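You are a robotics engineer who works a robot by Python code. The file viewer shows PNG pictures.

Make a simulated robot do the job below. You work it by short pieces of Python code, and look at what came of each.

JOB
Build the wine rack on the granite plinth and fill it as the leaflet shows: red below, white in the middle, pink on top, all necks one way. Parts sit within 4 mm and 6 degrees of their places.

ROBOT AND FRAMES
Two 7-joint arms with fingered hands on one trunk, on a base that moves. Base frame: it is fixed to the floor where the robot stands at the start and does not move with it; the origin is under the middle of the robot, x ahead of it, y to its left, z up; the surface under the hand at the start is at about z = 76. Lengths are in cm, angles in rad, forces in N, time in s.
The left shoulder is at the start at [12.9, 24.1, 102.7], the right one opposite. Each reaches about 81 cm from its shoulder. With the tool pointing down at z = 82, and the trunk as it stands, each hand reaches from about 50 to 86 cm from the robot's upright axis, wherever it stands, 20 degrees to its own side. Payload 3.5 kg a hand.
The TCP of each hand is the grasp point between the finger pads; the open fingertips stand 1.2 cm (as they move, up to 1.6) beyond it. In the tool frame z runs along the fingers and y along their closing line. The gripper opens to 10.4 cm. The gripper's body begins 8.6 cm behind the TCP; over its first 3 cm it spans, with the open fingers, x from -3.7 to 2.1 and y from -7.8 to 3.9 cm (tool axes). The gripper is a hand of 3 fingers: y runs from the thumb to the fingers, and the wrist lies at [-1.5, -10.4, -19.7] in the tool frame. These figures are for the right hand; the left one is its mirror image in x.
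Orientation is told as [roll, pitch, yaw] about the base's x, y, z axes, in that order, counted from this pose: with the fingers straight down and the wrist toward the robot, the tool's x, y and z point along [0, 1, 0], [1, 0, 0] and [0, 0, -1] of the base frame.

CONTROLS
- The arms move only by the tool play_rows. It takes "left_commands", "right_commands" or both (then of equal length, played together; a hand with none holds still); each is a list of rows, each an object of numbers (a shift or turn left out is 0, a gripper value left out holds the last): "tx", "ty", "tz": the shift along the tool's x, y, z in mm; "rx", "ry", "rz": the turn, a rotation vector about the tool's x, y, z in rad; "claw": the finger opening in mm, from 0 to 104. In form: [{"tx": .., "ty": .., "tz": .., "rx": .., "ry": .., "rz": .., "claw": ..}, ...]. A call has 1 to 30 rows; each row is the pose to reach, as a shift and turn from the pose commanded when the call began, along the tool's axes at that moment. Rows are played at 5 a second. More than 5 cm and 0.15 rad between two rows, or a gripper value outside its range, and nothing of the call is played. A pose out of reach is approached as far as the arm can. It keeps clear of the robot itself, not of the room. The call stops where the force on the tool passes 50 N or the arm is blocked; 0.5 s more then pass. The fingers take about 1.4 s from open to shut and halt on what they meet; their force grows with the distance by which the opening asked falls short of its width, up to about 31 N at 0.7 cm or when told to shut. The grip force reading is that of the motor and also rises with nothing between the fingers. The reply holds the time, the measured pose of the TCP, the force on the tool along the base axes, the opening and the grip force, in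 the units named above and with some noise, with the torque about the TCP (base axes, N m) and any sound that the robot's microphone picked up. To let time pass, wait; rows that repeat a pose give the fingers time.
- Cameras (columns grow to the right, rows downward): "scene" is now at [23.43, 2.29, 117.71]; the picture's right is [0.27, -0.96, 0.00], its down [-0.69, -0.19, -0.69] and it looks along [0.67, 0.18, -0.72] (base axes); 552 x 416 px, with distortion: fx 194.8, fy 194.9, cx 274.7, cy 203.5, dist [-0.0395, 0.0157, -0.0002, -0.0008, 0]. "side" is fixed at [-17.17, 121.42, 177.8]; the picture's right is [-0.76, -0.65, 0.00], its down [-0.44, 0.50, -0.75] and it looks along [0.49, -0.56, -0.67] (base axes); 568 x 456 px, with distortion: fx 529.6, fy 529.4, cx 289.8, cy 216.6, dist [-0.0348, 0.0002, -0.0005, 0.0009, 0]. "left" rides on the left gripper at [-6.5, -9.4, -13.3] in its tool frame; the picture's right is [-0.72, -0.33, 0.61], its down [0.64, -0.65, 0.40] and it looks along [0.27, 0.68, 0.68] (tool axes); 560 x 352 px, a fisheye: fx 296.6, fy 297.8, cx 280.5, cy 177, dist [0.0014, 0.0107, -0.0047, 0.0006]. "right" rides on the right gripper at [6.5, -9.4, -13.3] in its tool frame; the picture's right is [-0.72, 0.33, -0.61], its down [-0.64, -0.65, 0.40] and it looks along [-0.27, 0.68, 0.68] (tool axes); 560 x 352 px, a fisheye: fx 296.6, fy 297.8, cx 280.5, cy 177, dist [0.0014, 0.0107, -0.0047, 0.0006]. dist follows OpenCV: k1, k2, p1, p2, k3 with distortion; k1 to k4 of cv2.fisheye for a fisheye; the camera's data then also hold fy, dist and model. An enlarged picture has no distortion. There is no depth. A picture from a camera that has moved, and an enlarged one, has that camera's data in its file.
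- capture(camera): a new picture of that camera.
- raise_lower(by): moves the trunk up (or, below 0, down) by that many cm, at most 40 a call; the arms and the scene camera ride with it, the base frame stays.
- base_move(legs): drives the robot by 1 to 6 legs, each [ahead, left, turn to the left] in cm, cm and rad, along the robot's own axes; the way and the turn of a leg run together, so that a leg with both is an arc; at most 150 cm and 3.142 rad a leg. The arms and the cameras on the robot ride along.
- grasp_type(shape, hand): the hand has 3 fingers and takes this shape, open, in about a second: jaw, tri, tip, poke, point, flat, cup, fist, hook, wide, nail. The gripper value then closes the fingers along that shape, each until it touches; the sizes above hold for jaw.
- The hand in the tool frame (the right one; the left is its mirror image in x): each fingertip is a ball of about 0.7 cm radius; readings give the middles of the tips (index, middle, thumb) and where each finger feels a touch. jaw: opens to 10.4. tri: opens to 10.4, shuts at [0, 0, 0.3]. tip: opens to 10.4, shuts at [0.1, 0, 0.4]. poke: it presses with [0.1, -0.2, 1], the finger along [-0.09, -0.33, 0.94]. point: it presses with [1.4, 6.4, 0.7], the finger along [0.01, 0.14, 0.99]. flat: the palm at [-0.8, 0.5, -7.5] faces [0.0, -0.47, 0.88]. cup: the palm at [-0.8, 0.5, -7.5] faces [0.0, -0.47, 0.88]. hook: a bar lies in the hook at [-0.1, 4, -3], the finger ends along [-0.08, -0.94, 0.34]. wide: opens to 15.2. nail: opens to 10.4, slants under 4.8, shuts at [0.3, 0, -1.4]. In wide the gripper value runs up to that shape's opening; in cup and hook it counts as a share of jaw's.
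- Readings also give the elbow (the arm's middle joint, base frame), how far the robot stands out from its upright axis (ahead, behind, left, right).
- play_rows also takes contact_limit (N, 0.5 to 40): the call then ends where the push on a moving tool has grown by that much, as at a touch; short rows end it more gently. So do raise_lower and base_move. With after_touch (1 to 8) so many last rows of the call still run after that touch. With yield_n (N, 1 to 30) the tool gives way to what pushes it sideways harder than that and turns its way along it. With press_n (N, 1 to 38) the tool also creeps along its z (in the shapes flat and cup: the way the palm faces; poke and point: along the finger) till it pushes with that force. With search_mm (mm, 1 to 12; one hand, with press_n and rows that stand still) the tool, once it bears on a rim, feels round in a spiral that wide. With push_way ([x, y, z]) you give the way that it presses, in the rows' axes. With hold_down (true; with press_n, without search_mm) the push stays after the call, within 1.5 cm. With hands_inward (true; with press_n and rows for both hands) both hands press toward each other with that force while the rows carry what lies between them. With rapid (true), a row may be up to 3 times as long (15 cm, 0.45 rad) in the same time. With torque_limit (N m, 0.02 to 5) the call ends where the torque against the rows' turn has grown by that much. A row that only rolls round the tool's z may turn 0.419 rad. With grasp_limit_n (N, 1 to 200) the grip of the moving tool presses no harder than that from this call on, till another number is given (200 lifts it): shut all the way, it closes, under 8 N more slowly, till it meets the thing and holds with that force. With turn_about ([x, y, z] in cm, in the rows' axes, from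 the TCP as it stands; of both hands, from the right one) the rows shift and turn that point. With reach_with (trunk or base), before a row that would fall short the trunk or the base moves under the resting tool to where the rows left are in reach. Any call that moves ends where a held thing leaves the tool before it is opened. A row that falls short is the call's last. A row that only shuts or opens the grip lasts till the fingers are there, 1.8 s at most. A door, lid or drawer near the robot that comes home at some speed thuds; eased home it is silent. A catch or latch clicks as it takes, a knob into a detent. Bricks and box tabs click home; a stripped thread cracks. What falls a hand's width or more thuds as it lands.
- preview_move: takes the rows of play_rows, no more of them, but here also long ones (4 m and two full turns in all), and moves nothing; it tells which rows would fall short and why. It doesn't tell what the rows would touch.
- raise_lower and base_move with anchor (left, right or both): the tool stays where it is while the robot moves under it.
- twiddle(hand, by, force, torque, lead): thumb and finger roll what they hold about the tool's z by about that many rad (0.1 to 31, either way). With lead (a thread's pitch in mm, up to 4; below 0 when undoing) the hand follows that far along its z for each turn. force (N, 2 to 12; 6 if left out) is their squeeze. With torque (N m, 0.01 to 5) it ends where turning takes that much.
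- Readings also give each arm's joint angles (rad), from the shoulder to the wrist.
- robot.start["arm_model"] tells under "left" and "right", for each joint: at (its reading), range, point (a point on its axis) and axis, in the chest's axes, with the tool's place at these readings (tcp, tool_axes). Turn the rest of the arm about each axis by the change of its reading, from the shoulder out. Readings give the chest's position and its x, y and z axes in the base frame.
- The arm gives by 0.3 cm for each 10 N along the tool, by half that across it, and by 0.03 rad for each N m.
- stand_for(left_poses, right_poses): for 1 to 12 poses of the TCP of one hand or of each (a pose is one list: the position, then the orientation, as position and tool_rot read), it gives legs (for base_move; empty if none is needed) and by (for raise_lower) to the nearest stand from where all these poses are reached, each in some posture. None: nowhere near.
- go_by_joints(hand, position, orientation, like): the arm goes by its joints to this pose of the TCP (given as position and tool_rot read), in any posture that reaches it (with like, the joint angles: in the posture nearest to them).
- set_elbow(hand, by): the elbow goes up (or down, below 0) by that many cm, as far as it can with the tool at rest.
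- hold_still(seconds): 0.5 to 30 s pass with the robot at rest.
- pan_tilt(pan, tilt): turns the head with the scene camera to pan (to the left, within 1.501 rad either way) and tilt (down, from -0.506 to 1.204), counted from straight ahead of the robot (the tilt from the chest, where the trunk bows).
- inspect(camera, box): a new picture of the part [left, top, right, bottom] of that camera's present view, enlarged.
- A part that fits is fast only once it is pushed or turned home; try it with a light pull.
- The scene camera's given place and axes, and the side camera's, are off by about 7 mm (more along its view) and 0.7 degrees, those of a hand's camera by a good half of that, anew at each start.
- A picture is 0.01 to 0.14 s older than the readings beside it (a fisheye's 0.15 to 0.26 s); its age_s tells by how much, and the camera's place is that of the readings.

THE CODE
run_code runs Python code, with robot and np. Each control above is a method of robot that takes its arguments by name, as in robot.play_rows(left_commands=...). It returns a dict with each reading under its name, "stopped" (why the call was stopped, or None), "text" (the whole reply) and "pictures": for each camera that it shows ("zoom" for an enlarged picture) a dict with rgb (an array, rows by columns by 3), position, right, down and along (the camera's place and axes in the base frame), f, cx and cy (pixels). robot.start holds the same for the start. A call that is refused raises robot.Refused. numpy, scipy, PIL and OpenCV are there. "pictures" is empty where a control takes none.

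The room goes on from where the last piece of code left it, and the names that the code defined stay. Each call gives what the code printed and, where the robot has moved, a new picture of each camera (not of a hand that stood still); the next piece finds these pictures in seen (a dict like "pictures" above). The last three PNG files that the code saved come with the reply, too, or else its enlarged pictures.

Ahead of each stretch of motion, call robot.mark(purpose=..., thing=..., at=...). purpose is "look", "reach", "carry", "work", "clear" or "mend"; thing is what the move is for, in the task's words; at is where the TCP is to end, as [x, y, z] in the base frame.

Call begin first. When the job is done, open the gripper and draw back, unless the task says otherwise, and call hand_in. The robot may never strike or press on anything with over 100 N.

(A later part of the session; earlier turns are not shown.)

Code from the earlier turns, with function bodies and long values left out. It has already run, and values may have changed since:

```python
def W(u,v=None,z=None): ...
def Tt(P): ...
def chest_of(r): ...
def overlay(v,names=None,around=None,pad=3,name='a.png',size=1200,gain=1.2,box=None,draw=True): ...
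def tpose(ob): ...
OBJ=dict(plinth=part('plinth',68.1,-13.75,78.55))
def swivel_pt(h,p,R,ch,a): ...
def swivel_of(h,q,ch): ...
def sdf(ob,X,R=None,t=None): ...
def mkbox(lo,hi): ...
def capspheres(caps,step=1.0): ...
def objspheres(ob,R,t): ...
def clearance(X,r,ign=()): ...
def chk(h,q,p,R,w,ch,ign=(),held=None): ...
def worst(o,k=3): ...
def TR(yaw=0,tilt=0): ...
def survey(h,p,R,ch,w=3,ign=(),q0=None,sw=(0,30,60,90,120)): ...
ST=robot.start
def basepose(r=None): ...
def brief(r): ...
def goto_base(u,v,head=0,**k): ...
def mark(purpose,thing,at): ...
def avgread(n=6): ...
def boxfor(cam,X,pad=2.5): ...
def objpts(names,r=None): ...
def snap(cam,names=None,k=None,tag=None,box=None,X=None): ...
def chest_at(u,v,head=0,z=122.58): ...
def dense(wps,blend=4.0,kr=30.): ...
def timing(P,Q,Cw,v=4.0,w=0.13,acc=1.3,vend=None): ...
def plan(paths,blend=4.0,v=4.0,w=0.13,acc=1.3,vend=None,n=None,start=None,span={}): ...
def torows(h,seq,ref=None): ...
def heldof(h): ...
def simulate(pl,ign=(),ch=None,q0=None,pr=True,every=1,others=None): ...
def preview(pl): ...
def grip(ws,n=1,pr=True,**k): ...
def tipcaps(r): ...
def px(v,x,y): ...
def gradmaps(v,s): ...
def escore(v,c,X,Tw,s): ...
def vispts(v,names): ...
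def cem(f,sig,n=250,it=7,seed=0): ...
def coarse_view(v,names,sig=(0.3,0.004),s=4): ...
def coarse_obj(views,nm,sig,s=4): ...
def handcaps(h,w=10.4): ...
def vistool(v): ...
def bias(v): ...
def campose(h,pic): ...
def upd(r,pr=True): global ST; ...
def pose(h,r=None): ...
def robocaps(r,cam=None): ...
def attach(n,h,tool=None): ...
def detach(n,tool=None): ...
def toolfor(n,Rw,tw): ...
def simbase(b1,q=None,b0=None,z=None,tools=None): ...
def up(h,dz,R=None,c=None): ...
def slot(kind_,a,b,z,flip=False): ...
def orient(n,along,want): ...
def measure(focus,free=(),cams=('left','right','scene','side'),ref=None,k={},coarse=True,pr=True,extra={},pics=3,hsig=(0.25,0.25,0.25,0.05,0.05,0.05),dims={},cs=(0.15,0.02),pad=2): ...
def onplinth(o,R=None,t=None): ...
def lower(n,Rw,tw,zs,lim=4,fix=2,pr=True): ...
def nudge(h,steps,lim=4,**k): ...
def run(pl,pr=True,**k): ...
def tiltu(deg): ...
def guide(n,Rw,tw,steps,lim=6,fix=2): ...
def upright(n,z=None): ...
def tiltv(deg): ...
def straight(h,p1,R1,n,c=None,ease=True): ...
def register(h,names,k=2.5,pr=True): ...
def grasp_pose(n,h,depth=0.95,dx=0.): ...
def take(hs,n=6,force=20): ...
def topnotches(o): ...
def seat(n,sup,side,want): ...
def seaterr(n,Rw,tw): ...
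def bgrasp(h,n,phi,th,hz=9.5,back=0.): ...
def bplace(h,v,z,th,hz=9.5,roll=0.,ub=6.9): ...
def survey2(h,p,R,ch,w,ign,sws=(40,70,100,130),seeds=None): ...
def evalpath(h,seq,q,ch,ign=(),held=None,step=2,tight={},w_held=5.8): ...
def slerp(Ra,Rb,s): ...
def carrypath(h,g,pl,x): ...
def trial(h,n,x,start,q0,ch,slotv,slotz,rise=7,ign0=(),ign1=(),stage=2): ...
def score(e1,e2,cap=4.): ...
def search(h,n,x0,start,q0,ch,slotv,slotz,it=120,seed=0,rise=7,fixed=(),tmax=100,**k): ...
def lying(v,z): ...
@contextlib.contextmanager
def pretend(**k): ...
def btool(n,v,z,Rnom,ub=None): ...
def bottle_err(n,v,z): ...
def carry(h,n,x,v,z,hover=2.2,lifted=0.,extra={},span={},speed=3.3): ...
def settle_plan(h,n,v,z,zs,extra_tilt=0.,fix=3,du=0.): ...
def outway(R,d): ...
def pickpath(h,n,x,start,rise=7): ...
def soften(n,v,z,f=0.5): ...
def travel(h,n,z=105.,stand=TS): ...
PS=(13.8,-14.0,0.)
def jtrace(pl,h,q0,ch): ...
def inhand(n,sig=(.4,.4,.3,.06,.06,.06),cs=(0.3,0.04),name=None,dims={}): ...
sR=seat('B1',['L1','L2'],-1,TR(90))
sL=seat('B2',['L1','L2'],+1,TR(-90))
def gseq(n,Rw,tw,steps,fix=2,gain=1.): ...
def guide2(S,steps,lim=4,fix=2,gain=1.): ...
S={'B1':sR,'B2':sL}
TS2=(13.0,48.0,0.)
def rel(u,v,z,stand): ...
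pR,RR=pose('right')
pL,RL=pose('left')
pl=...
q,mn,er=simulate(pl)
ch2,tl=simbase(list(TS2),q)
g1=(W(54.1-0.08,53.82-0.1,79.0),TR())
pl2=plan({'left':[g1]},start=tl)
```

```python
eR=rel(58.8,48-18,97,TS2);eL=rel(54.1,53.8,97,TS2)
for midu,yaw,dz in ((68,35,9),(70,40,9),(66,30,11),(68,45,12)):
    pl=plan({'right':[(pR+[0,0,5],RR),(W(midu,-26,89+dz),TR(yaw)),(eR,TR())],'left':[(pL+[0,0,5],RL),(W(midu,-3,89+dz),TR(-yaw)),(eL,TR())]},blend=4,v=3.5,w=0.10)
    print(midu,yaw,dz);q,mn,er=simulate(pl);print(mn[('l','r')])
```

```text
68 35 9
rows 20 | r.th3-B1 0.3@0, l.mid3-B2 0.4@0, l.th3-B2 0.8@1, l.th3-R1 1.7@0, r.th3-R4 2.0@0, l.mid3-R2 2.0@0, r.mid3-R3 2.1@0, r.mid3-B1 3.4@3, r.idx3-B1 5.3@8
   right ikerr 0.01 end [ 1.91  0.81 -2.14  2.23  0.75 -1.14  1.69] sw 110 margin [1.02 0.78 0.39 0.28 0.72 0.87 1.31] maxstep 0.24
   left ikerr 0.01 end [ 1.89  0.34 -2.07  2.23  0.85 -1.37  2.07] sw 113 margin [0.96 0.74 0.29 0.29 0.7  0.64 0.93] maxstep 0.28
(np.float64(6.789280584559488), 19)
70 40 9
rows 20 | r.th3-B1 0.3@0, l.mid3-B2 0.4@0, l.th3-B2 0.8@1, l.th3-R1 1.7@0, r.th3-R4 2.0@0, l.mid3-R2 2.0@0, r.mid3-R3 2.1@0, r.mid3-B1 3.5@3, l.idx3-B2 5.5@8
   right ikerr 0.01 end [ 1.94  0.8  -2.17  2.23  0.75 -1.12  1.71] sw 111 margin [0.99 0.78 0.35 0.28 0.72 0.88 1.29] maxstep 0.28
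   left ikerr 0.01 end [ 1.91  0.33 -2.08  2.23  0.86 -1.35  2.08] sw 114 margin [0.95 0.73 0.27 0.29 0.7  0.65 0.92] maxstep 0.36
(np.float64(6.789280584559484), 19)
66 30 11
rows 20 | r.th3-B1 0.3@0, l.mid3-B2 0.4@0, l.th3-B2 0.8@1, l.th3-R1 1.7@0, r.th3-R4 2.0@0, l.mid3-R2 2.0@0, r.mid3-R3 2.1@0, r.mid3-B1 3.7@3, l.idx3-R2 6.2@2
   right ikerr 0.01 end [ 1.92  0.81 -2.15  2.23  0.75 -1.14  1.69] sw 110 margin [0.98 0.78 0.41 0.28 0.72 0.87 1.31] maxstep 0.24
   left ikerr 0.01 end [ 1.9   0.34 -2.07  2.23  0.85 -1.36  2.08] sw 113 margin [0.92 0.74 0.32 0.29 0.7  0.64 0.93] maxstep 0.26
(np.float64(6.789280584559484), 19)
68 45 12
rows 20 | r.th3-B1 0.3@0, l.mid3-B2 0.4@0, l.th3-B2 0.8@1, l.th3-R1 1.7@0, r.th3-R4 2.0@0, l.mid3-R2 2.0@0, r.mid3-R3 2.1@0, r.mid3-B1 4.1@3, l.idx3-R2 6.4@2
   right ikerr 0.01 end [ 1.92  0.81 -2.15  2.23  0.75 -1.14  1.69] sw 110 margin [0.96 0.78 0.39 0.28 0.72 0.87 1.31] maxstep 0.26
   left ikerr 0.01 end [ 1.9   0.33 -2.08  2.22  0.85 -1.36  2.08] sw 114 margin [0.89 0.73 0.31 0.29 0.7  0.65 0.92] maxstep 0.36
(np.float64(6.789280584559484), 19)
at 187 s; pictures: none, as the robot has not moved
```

```python
pl=plan({'right':[(pR+[0,0,5],RR),(W(66,-26,99),TR(30)),(eR,TR())],'left':[(pL+[0,0,5],RL),(W(66,-3,99),TR(-30)),(eL,TR())]},blend=4,v=3.5,w=0.10,vend=0.5)
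q,mn,er=simulate(pl)
mark('clear','boards',eL)
r=run(pl)
BP=(.15,.15,.03,.012,.012,.01)
VS=measure(['B1','B2'],free=['B1','B2'],extra={'B1':BP,'B2':BP},cs=(0.1,0.01),pics=2)
simbase(list(TS2));
```

```text
rows 22 | r.th3-B1 0.3@0, l.mid3-B2 0.4@0, l.th3-B2 0.8@1, l.th3-R1 1.7@0, r.th3-R4 2.0@0, l.mid3-R2 2.0@0, r.mid3-R3 2.1@0, r.mid3-B1 3.5@3, l.idx3-B2 6.1@9
   right ikerr 0.01 end [ 1.91  0.82 -2.13  2.23  0.75 -1.14  1.69] sw 109 margin [1.01 0.78 0.41 0.28 0.72 0.86 1.32] maxstep 0.25
   left ikerr 0.01 end [ 1.88  0.34 -2.06  2.22  0.85 -1.38  2.06] sw 112 margin [0.95 0.74 0.32 0.29 0.7  0.63 0.94] maxstep 0.27
t=191.9 stopped=None base [ 13.052 -14.533  -0.005] chest [ 17.072 -14.232 124.65 ]
  left [54.32 -8.62 97.06] [-0.  -0.3  0.1] w 2.42 gf 0.2 F [0.2 0.5 0.3] sw 107 el [ 48.  18. 127.] [ 1.81  0.38 -2.    2.22  0.82 -1.43  2.01]
  right [ 58.71 -32.46  96.66] [ 0.2 -0.6 -0.1] w 2.34 gf 0.0 F [-1.2 -0.1  1.2] sw 108 el [ 41. -59. 127.] [ 1.86  0.82 -2.1   2.23  0.72 -1.16  1.69]
   miss right [-0.14  0.07 -0.34] [  3.2 -10.   -1.9]
   miss left [0.17 0.11 0.06] [-0.2 -5.3  1. ]
left@192 plinth:52/53 0.32 L1:42/42 0.22 L2:49/49 0.20 B1:192/198 0.24 B2:110/118 0.23 W2:87/90 0.33 W3:30/35 0.62 R2:117/119 0.36 R3:134/138 0.30 R4:36/40 0.52
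right@192 plinth:59/63 0.36 F1:58/58 0.23 L1:52/57 0.25 L2:52/56 0.25 B1:224/230 0.34 B2:176/177 0.19 W2:47/56 0.33 R1:31/31 0.06 R2:97/97 0.26 R3:96/97 0.32 R4:66/71 0.30
scene@192 plinth:17/17 0.31 L1:9/11 0.20 L2:25/25 0.23 B1:182/183 0.34 W2:26/26 0.32 W3:11/12 0.87 R2:30/34 0.51 R3:49/52 0.36
side@192 plinth:28/29 0.23 F1:5/5 0.54 F2:32/32 0.22 L1:22/22 0.18 L2:46/46 0.44 B1:132/135 0.20 B2:163/169 0.23 W3:18/18 0.95 R1:116/116 0.49 R2:72/72 0.25 R3:51/51 0.35
  vis-read left [ 0.1  -0.05 -0.06] [-1.4 -2.2 -1.6]
  vis-read right [ 0.16 -0.05  0.18] [-3.7 -1.4  0.5]
  B1 u,v,z [-0.022 -8.632  2.467] yaw -0.10 up-lean(u,v) [0.03 0.39] deg sd [0.018 0.011 0.014 0.001 0.002 0.001]
  B2 u,v,z [-0.035  8.359  2.429] yaw 0.07 up-lean(u,v) [0.08 0.21] deg sd [0.012 0.024 0.01  0.003 0.001 0.001]
drive: r.mid3-B1 5.6, r.idx3-B2 5.6, r.mid3-B2 5.6, r.idx3-B1 5.7
at 192 s; pictures: scene, right, left, side, a.png, b.png
```

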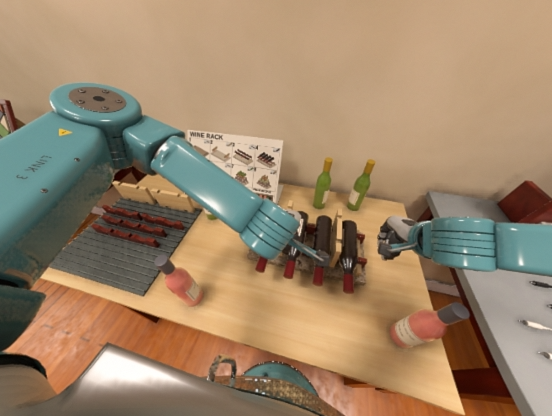

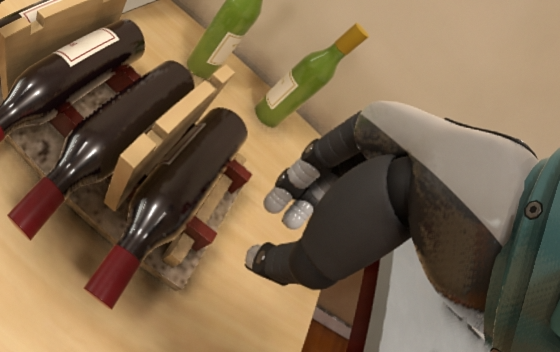

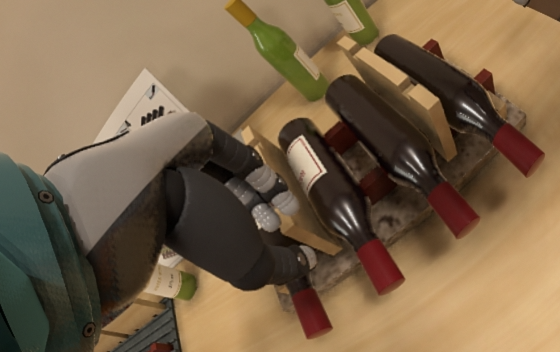

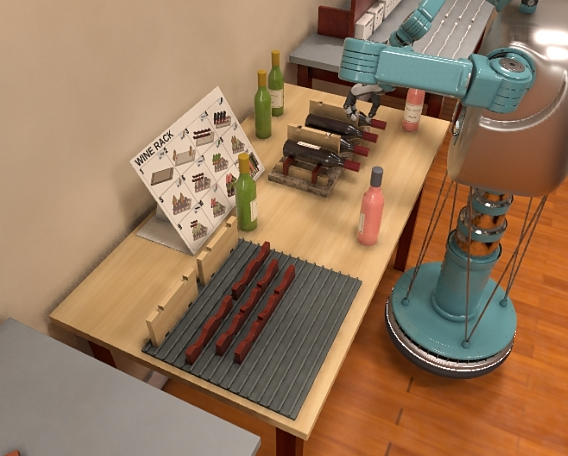

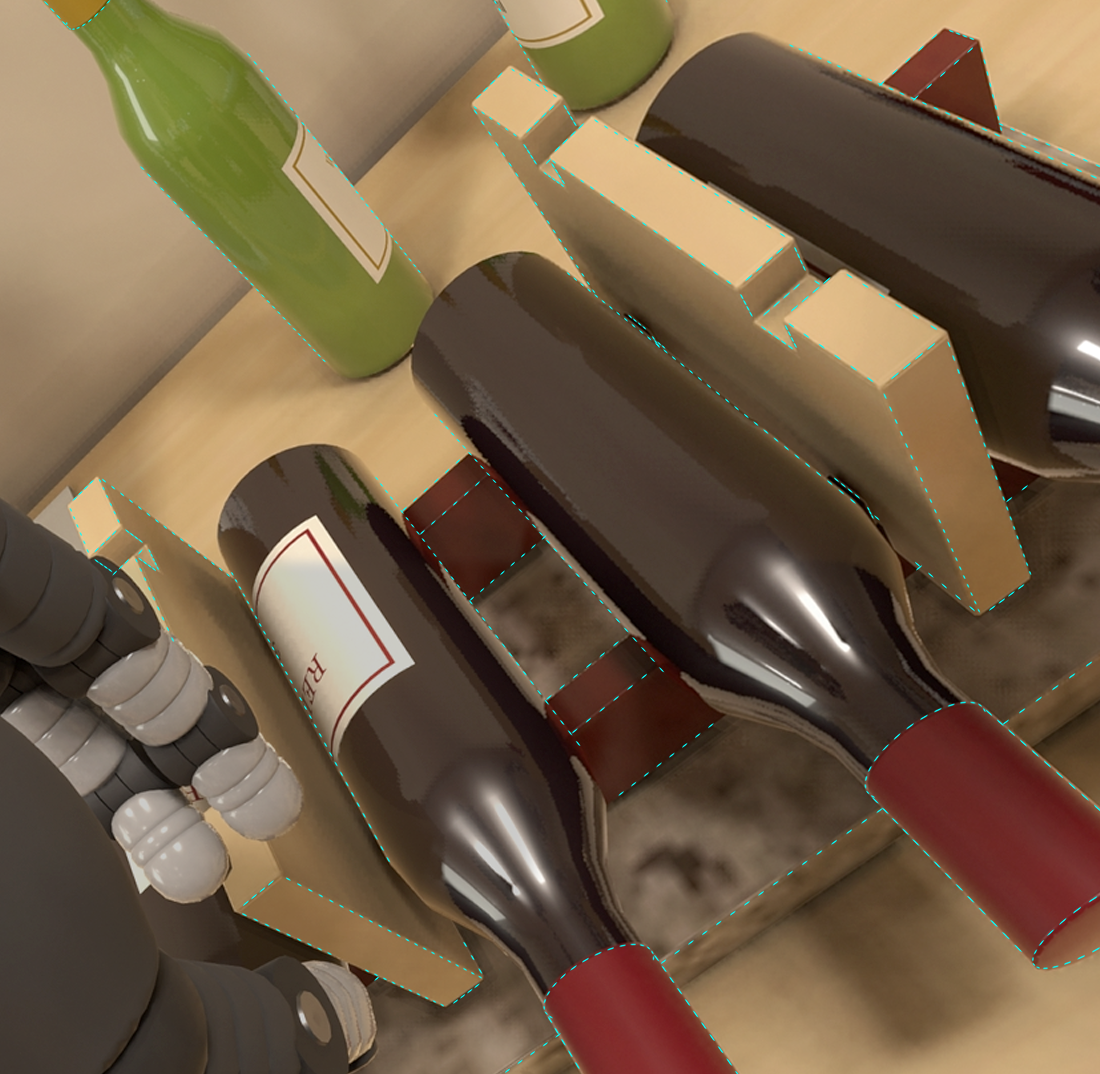

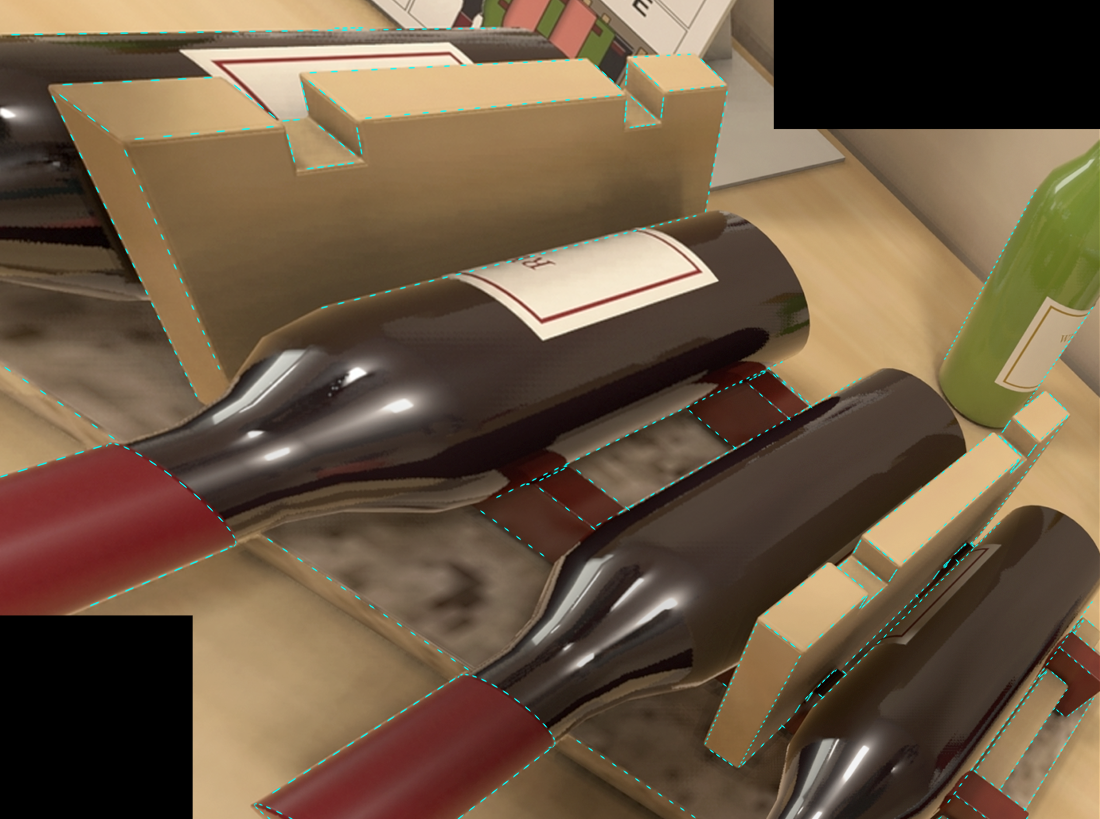

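```python
upd(ST,False)
g1=(W(54.1-0.08,53.82-0.1,79.0),TR());g2=(W(58.81-0.03,53.82+0.1,79.0),TR())
mark('reach','mid rail',g1[0])
goto_base(TS2[0],TS2[1])
pl=plan({'left':[(g1[0]+[0,0,3.0],g1[1])]},vend=0.4);simulate(pl)
r=run(pl)
VS=measure(['M1','M2'],free=['M1','M2'],cams=('left','right','scene'),extra={n:(.1,.1,.02,.001,.001,.003) for n in('M1','M2')},cs=(0.1,0.002),pics=2)
print(tpose(OBJ['M1']).round(2),tpose(OBJ['M2']).round(2),Tt(pose('left')[0]-g1[0]))
```

```text
t=195.3 stopped=None base [13.15  48.515  0.001] chest [ 16.515  48.713 124.63 ]
  left [53.92 54.85 97.03] [-0.  -0.3  0.6] w 2.42 gf 0.0 F [-1.  -0.5  0.1] sw 107 el [ 47.  82. 127.] [ 1.81  0.38 -2.    2.22  0.82 -1.43  2.01]
  right [58.69 30.96 96.79] [ 0.1 -0.5  0.5] w 2.34 gf 0.1 F [ 0.3  0.1 -1. ] sw 108 el [ 41.   5. 127.] [ 1.86  0.82 -2.1   2.23  0.72 -1.16  1.69]
rows 10 | l.mid3-M1 1.4@9, l.mid3-M2 2.1@9, l.th3-tray 3.3@9, l.th3-table 4.6@9, l.idx2-S1 5.6@9, l.mid2-S2 5.7@9, l-r 6.8@0, l.mid3-S2 7.5@5, l.idx3-S1 7.5@5
   left ikerr 0.01 end [ 1.48  0.25 -2.2   1.91  0.47 -1.29  2.11] sw 107 margin [1.17 0.65 0.37 0.3  2.07 0.59 0.89] maxstep 0.07
t=198.4 stopped=None base [13.155 48.462  0.001] chest [ 16.612  48.758 124.61 ]
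  left [54.03 53.83 82.  ] [ 0.2 -0.2  0.2] w 2.42 gf 0.1 F [ 0.  -0.3  0.6] sw 106 el [ 47.  78. 117.] [ 1.48  0.25 -2.19  1.91  0.47 -1.3   2.11]
  right [58.69 30.97 96.79] [ 0.2 -0.6  0.5] w 2.34 gf 0.1 F [-0.2 -0.5  0.8] sw 108 el [ 41.   5. 127.] [ 1.86  0.82 -2.1   2.23  0.72 -1.16  1.69]
   miss left [ 0.01  0.11 -0.  ] [ 3.9 -3.5  3. ]
left@198 M1:201/201 0.13 M2:157/157 0.07 S1:169/170 0.07 B3:122/153 0.25 B4:80/82 0.18
right@198 M1:156/156 0.19 M2:152/152 0.25 S1:111/111 0.19 S2:101/102 0.23 B3:57/58 0.21 B4:105/108 0.16
scene@198 M1:80/80 0.17 M2:122/122 0.15 S1:131/132 0.22 S2:17/17 0.19 B3:5/5 1.37
  vis-read left [ 0.13  0.   -0.07] [-1.5 -0.5 -0.8]
  vis-read right [0.03 0.03 0.01] [-0.6 -1.5  0.6]
  M1 u,v,z [-14.016  67.872  -1.488] yaw -0.05 up-lean(u,v) [ 0.04 -0.05] deg sd [0.01  0.012 0.014 0.001 0.001 0.001]
  M2 u,v,z [-9.312 67.857 -1.483] yaw -0.05 up-lean(u,v) [-0.04  0.  ] deg sd [0.011 0.011 0.013 0.001 0.001 0.001]
[54.1  53.83 76.65  0.04 -0.05 89.95] [58.81 53.82 76.65 -0.04  0.   89.95] [0.142 0.115 2.929]
at 198 s; pictures: scene, right, left, side, a.png, b.png
```

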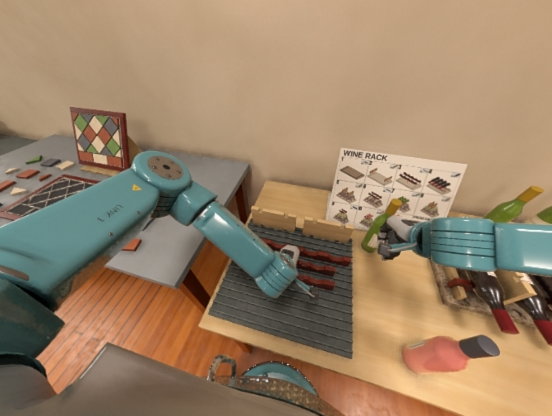

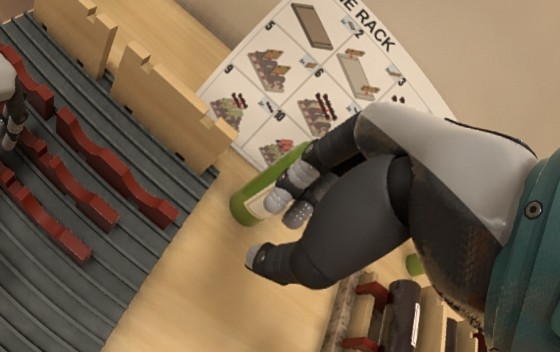

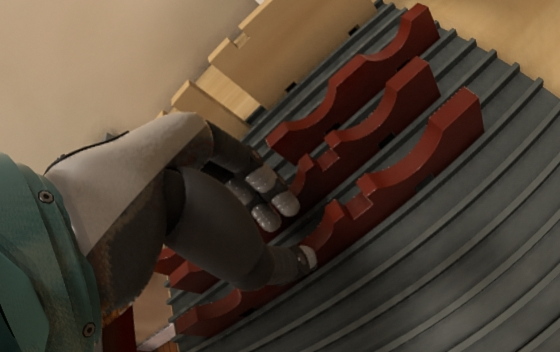

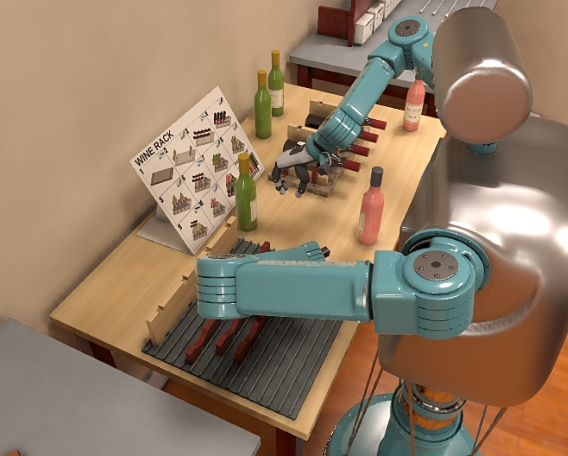

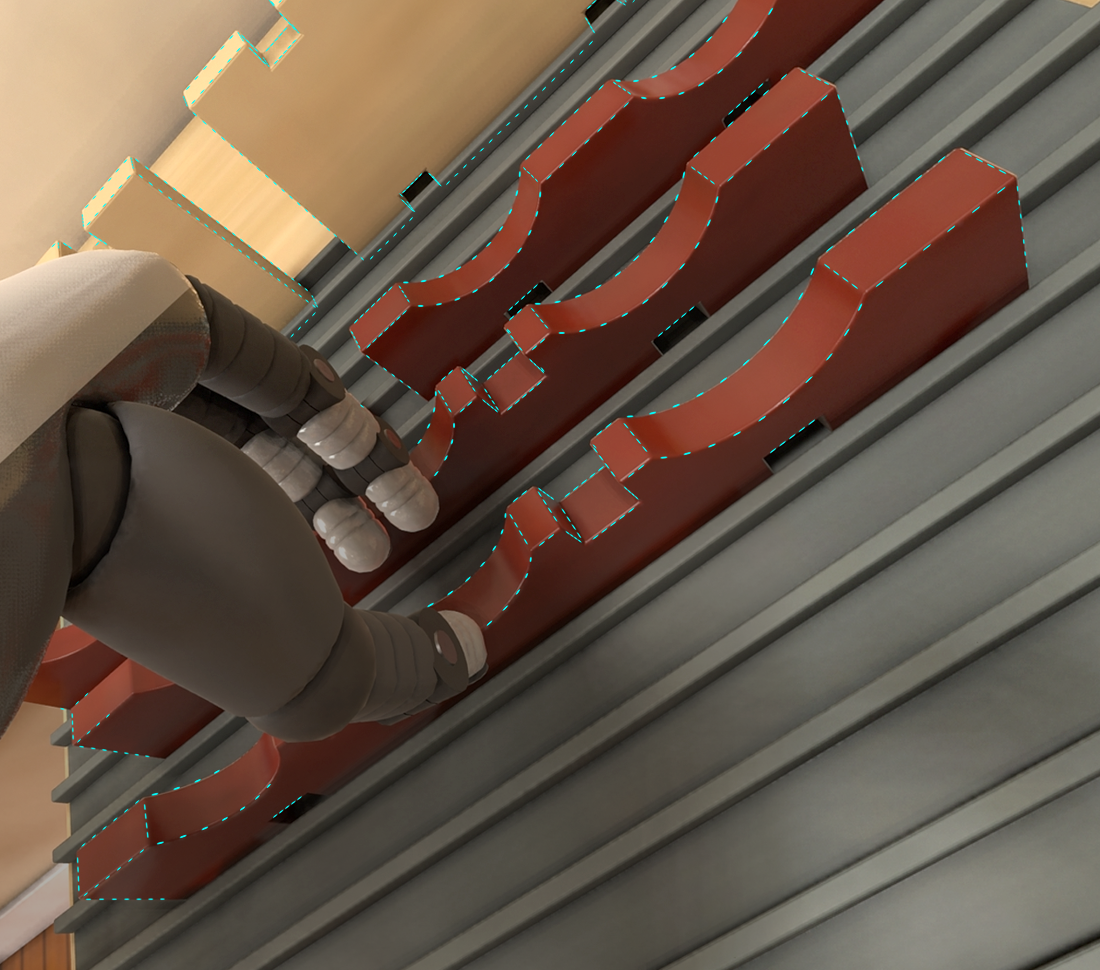

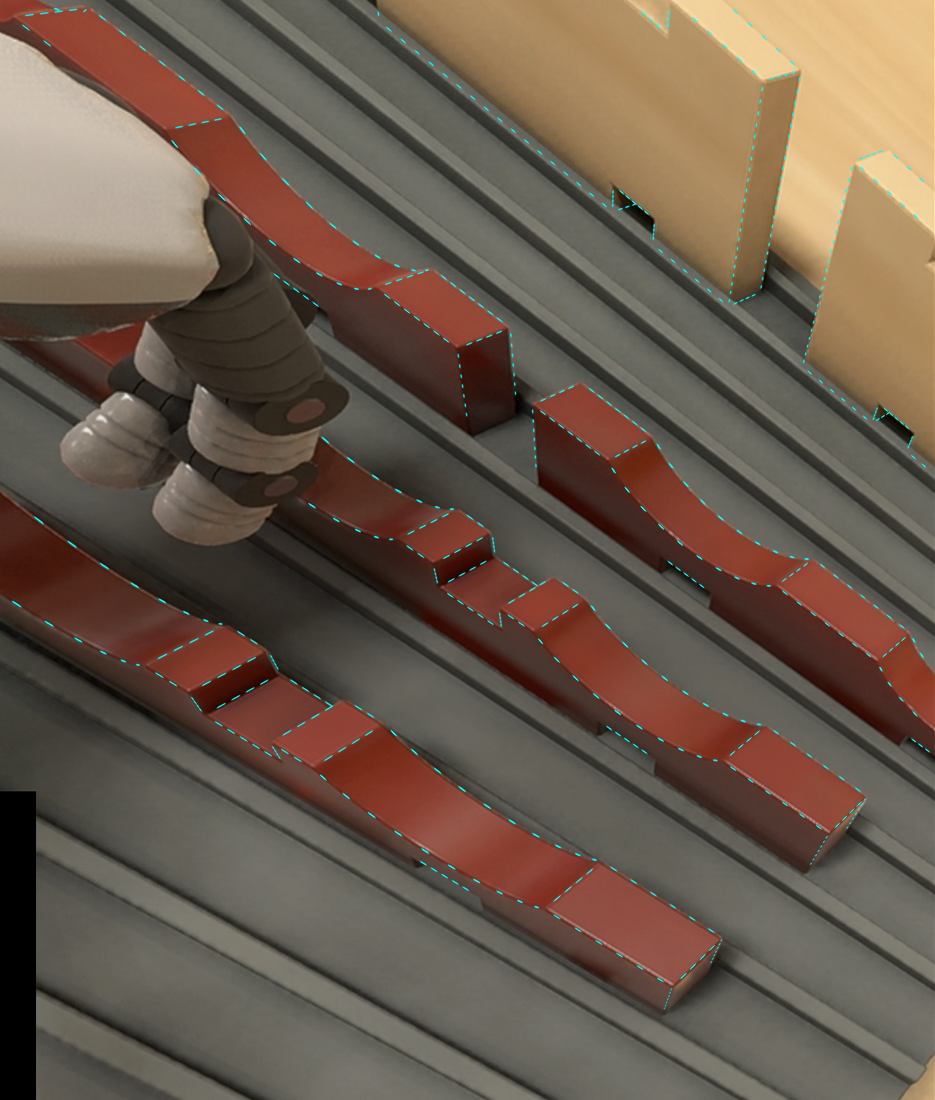

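```python
for n in('B3','B4'): OBJ[n]['zmin']=77.5
print({n:OBJ[n].get('zmin') for n in('S1','S2','M1','M2')})
g1=(g1[0]+W(0.02,0,0.0),g1[1])
ok=take({'left':('M1',g1)},n=7)
print(ok,Tt(pose('left')[0]-g1[0]))
if ok: v=inhand('M1',name='a.png')
p,R=pose('left')
def here(du,dv,z): b=basepose();return W(b[0]+du,b[1]+dv,z)
pl=plan({'left':[(p+[0,0,7],R),(here(47,30,98),TR())],'right':[(W(58.8,40,97),TR()),(g2[0]+[0,0,9],TR()),(g2[0]+[0,0,3],TR())]},span={'left':(0,0.75),'right':(0.25,1)},vend=0.5)
q,mn,er=simulate(pl);print(mn[('l','r')])
```

```text
{'S1': 77.6, 'S2': 77.6, 'M1': 77.6, 'M2': 77.6}
t=200.2 stopped=None base [13.155 48.462  0.001] chest [ 16.612  48.758 124.61 ]
  left [53.85 53.68 79.02] [0.  0.2 0.2] w 2.42 gf 0.0 F [-0.1 -0.2  1. ] sw 105 el [ 47.  77. 115.] [ 1.4   0.23 -2.21  1.82  0.42 -1.26  2.11]
  right [58.69 30.97 96.79] [ 0.2 -0.6  0.5] w 2.34 gf 0.1 F [ 0.3  0.1 -0.1] sw 108 el [ 41.   5. 127.] [ 1.86  0.82 -2.1   2.23  0.72 -1.16  1.69]
   miss left [-0.19 -0.04  0.02] [0.5 3.4 3.4]
   left w 1.24 gf 19.7 F [0.7 0.3 0.9] [[-0.6, 0.57, 0.29], [1.09, 0.67, 0.3], [0.02, -0.79, 0.2]]
True [-0.2   -0.034  0.003]
left@201 M1:259/274 0.19
  in hand M1 t [ 0.16 -0.2   2.34] change [ 0.01 -0.47 -0.02] [ 1.5   0.07 -0.09] up in tool [-0.002  0.023 -1.   ] x [ 1.     0.003 -0.002]
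rows 19 | l.load-tray 0.1@0, l.th3-tray 1.2@0, r.mid3-M2 1.4@18, l.load-table 1.4@0, l.mid2-M2 1.5@0, r.mid3-S1 1.5@18, r.idx3-S2 1.6@18, l.th3-table 2.5@0, r.th3-tray 3.3@18
   left ikerr 0.01 end [ 2.12  1.11 -2.36  2.15  0.83 -0.87  1.35] sw 111 margin [0.84 0.64 0.2  0.3  2.03 0.67 0.89] maxstep 0.12
   right ikerr 0.01 end [ 1.43 -0.03 -2.08  1.5   0.64 -1.22  1.96] sw 103 margin [1.11 0.37 0.46 0.28 2.06 0.69 1.05] maxstep 0.12
(np.float64(8.55890348337804), 14)
at 201 s; pictures: scene, left, side, a.png
```

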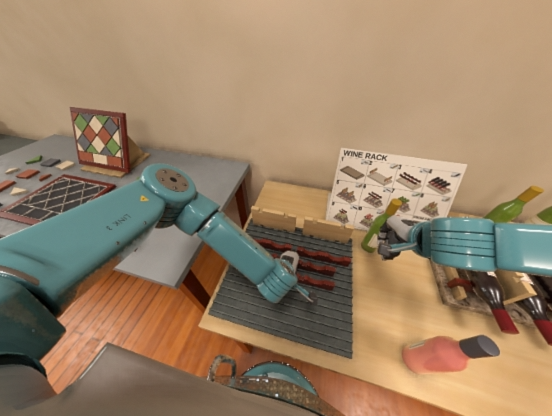

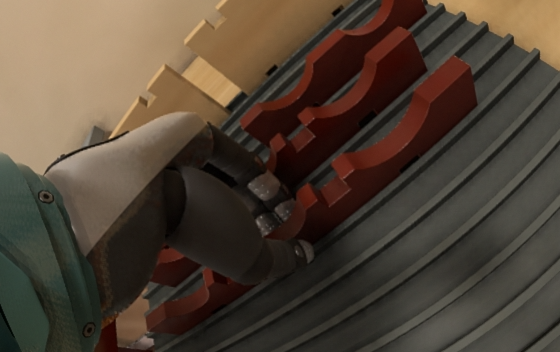

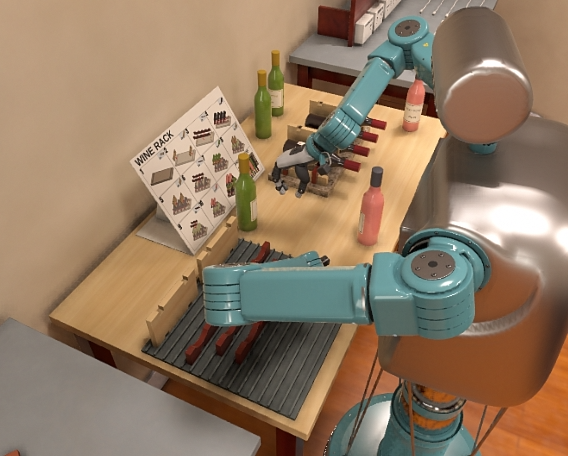

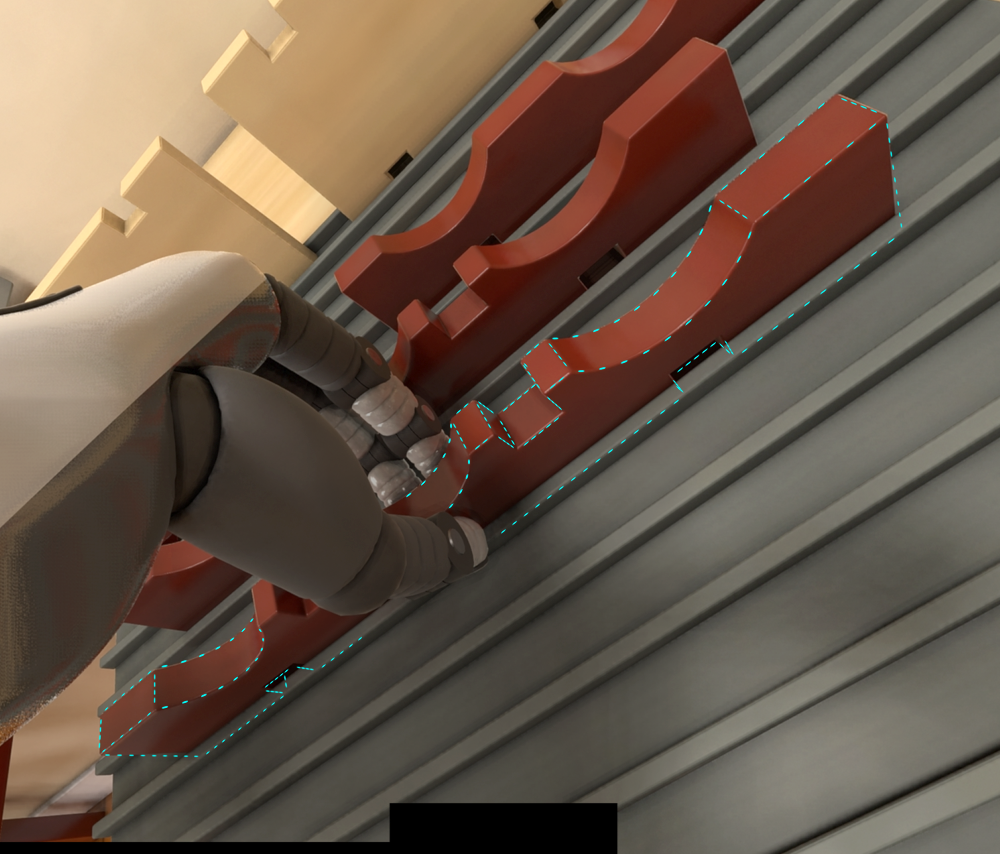

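```python
preview(pl)
mark('reach','second mid rail',g2[0])
r=run(pl)
v=register('right',['M2','S1','S2']);overlay(v,around=['M2'],name='a.png')
print(Tt(pose('right')[0]-g2[0]),ST['left_touch'])
v=inhand('M1',name='b.png')
```

```text
preview: every row is in reach
left fingertips at the last pose, as now bent (base frame): [[37.6, 91.6, 97.7], [37.2, 93.3, 97.7], [35.2, 91.5, 97.8]]
right fingertips at the last pose, as now bent (base frame): [[43.3, 69.2, 81.5], [43.7, 67.5, 81.5], [39.7, 67.5, 81.7]]
t=205.6 stopped=None base [13.155 48.462  0.001] chest [ 16.577  48.747 124.53 ]
  left [60.41 78.31 97.98] [-0.1  0.1 -0.4] w 1.13 gf 19.6 F [ 0.1 -0.4 -1.4] sw 104 el [ 32. 100. 126.] [ 1.91  1.17 -2.1   2.14  0.85 -0.96  1.24]
  right [58.73 53.94 81.97] [-0. -0.  0.] w 2.34 gf 0.1 F [-1.3  0.4 -0.3] sw 99 el [ 48.  28. 115.] [ 1.39 -0.01 -2.03  1.5   0.61 -1.25  1.91]
   miss left [ 0.25 -0.15 -0.02] [-2.2  1.5 -6.4]
   miss right [-0.05  0.02 -0.03] [-0.3 -0.6  0.9]
right@206 M2:202/203 0.13 S1:65/66 0.11 S2:164/164 0.09 B3:32/39 0.22 B4:173/173 0.18
  vis-read right [0.05 0.09 0.19] [-0.6  1.5 -0.1]
[-0.001  0.107  3.162] [[-0.55, 0.6, 0.3], [1.07, 0.64, 0.31], [-0.05, -0.84, 0.2]]
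left@206 M1:267/267 0.10
  in hand M1 t [0.16 0.04 2.27] change [ 0.    0.24 -0.06] [-0.53  0.19  0.56] up in tool [-0.006  0.014 -1.   ] x [ 1.     0.012 -0.005]
at 206 s; pictures: scene, right, left, side, a.png, b.png
```

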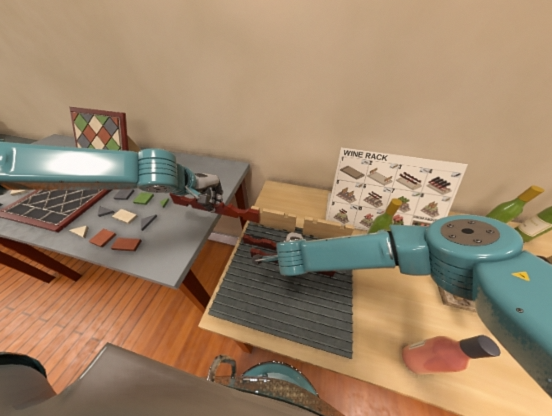

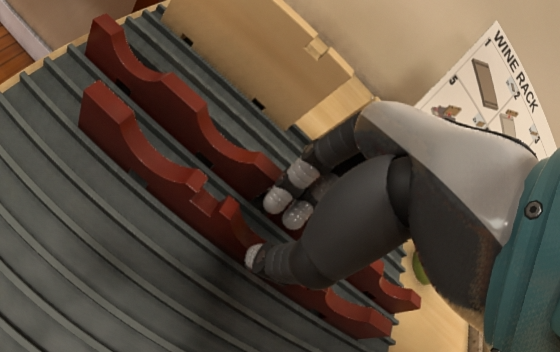

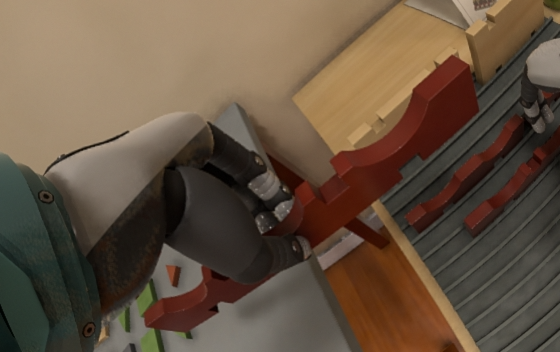

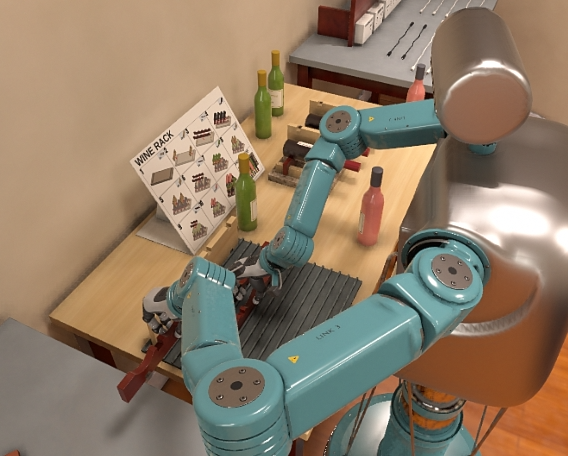

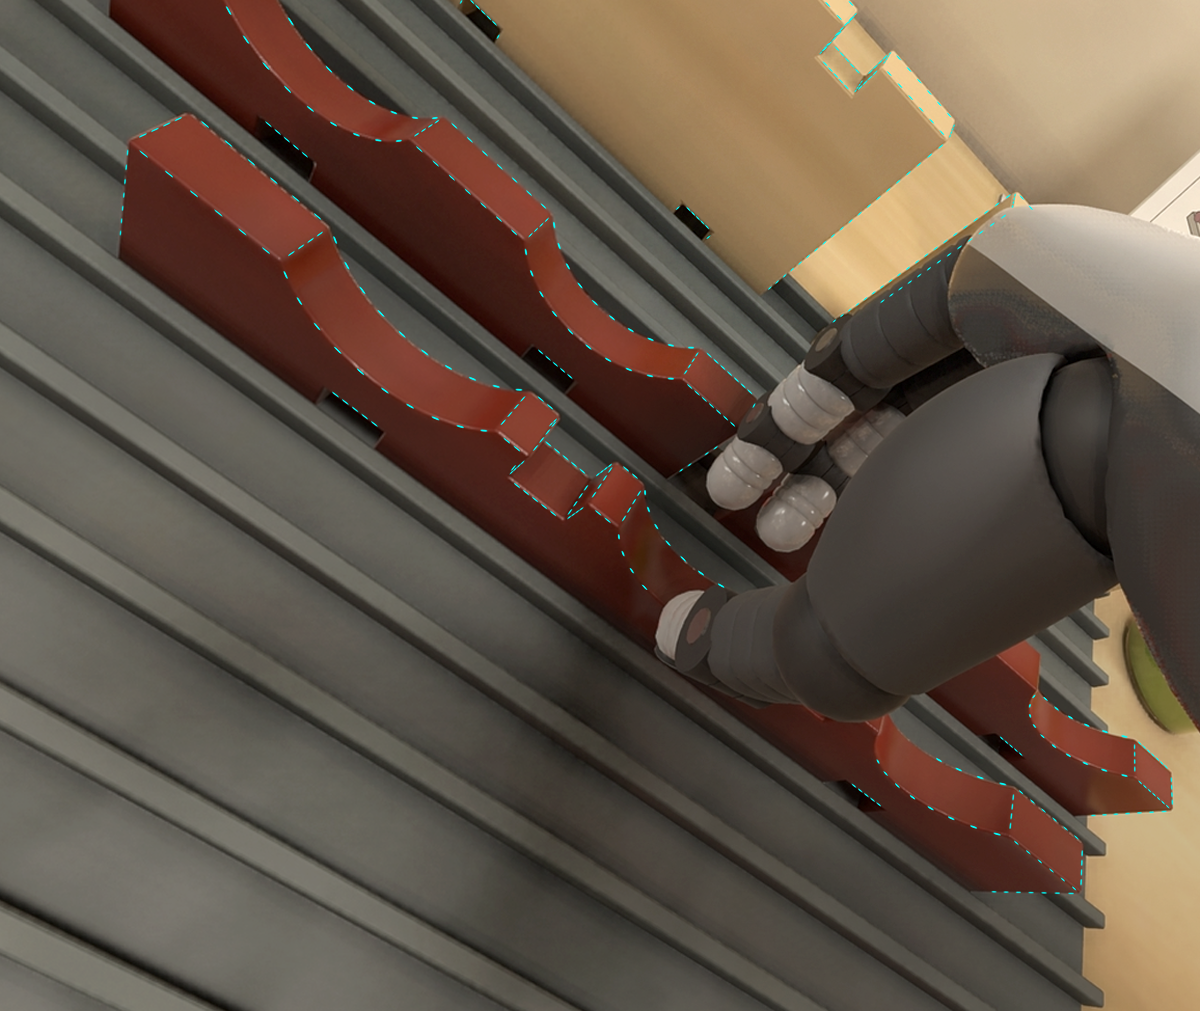

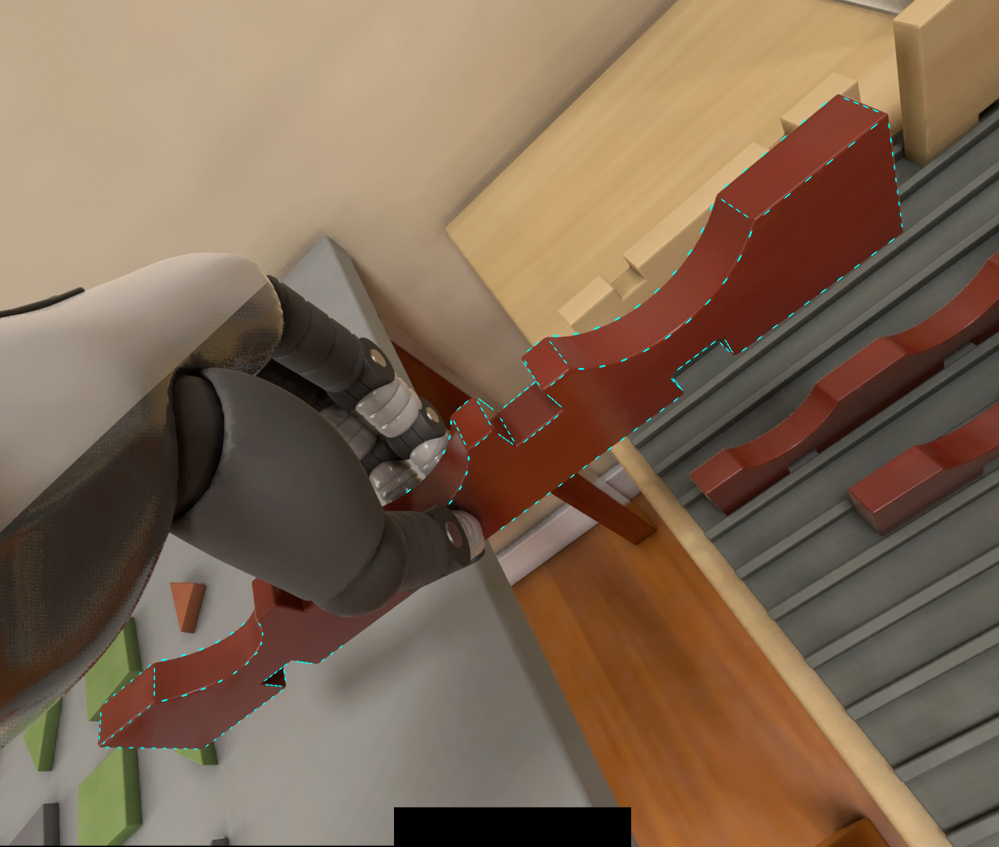

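```python
for z in (79.0,79.15):
  for w in (2.34,2.0,1.3):
    o=chk('right',ST['right_joint angles'],W(58.78,53.92,z),TR(),w,chest_of(ST),('M2',));print(z,w,worst(o,4))
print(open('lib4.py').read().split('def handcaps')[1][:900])
```

```text
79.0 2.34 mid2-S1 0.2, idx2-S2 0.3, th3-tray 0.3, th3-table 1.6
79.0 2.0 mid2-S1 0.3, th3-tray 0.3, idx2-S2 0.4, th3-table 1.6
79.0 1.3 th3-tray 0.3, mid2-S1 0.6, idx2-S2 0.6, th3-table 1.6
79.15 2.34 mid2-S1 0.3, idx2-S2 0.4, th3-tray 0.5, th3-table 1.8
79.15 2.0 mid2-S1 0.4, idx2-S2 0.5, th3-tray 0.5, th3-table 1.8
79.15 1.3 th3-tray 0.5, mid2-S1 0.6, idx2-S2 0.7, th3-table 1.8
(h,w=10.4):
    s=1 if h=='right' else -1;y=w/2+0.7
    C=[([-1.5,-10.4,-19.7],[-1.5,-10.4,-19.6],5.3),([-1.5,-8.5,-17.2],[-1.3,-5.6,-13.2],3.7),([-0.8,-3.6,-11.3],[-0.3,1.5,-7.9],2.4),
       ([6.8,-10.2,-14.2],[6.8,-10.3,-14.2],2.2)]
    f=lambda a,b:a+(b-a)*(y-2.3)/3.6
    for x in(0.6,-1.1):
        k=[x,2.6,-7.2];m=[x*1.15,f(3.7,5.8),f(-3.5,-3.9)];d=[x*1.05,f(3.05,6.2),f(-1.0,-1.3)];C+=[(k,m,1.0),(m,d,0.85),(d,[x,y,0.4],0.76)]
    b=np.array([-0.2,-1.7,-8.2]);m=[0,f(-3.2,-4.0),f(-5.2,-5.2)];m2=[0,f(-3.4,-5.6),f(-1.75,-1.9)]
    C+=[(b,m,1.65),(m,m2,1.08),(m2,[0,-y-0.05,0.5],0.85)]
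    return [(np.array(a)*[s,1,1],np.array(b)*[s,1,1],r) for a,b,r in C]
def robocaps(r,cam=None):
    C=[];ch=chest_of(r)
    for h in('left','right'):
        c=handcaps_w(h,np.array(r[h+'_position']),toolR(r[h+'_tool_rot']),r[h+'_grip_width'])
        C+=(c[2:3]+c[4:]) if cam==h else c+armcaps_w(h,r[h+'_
at 206 s; pictures: none, as the robot has not moved
```

```python
g2=(W(58.78,53.98,79.06),TR())
seq=straight('right',*g2,7,c=2.0)
r=run({'right':seq},contact_limit=3)
if not r['stopped']:
    r=grip({'right':0},pr=False,grasp_limit_n=20);print(r['right_grip_width'],r['right_grip_force'],r.get('right_touch'),Tt(r['right_contact_force']))
    attach('M2','right')
    p,R=pose('right')
    pl=plan({'right':[(p+[0,0,7],R),(here(49,-0.5,98),TR())]});q,mn,er=simulate(pl);print(mn[('l','r')])
    simbase(list(PS),q)
```

```text
t=207.4 stopped=None base [13.155 48.462  0.001] chest [ 16.599  48.751 124.53 ]
  left [60.41 78.31 97.96] [-0.1  0.1 -0.4] w 1.1 gf 19.5 F [-0.8 -1.2 -1.5] sw 104 el [ 32. 100. 126.] [ 1.91  1.17 -2.1   2.14  0.85 -0.96  1.24]
  right [58.86 53.67 78.88] [-0. -0.  0.] w 2.02 gf 0.1 F [ 0.7 -0.4 -0.1] sw 98 el [ 47.  28. 113.] [ 1.31 -0.02 -2.05  1.41  0.56 -1.2   1.91]
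   miss right [ 0.08 -0.31 -0.18] [-0.2 -0.4  0.4]
0.93 20.3 [[0.61, 0.64, 0.4], [-1.17, 0.65, 0.4], [-0.01, -0.82, 0.27]] [-0.15   0.563  0.   ]
rows 8 | r.load-tray 0.2@0, l-r 0.6@5, r.mid2-S1 0.7@0, r.idx2-S2 0.9@0, r.th3-tray 1.1@0, r.load-table 1.5@0, r.mid3-S1 1.8@1, r.idx3-S2 1.9@1, r.th3-table 2.4@0
   right ikerr 0.01 end [ 1.71  0.27 -1.84  1.83  0.88 -1.36  1.72] sw 101 margin [1.25 0.39 0.52 0.69 1.98 0.65 1.09] maxstep 0.09
(np.float64(0.629287513615282), 5)
drive: r.load-B1 5.7, r.load-B2 5.7, r.idx1-W1 6.5, r.mid1-W1 6.6
at 209 s; pictures: scene, right, side
```

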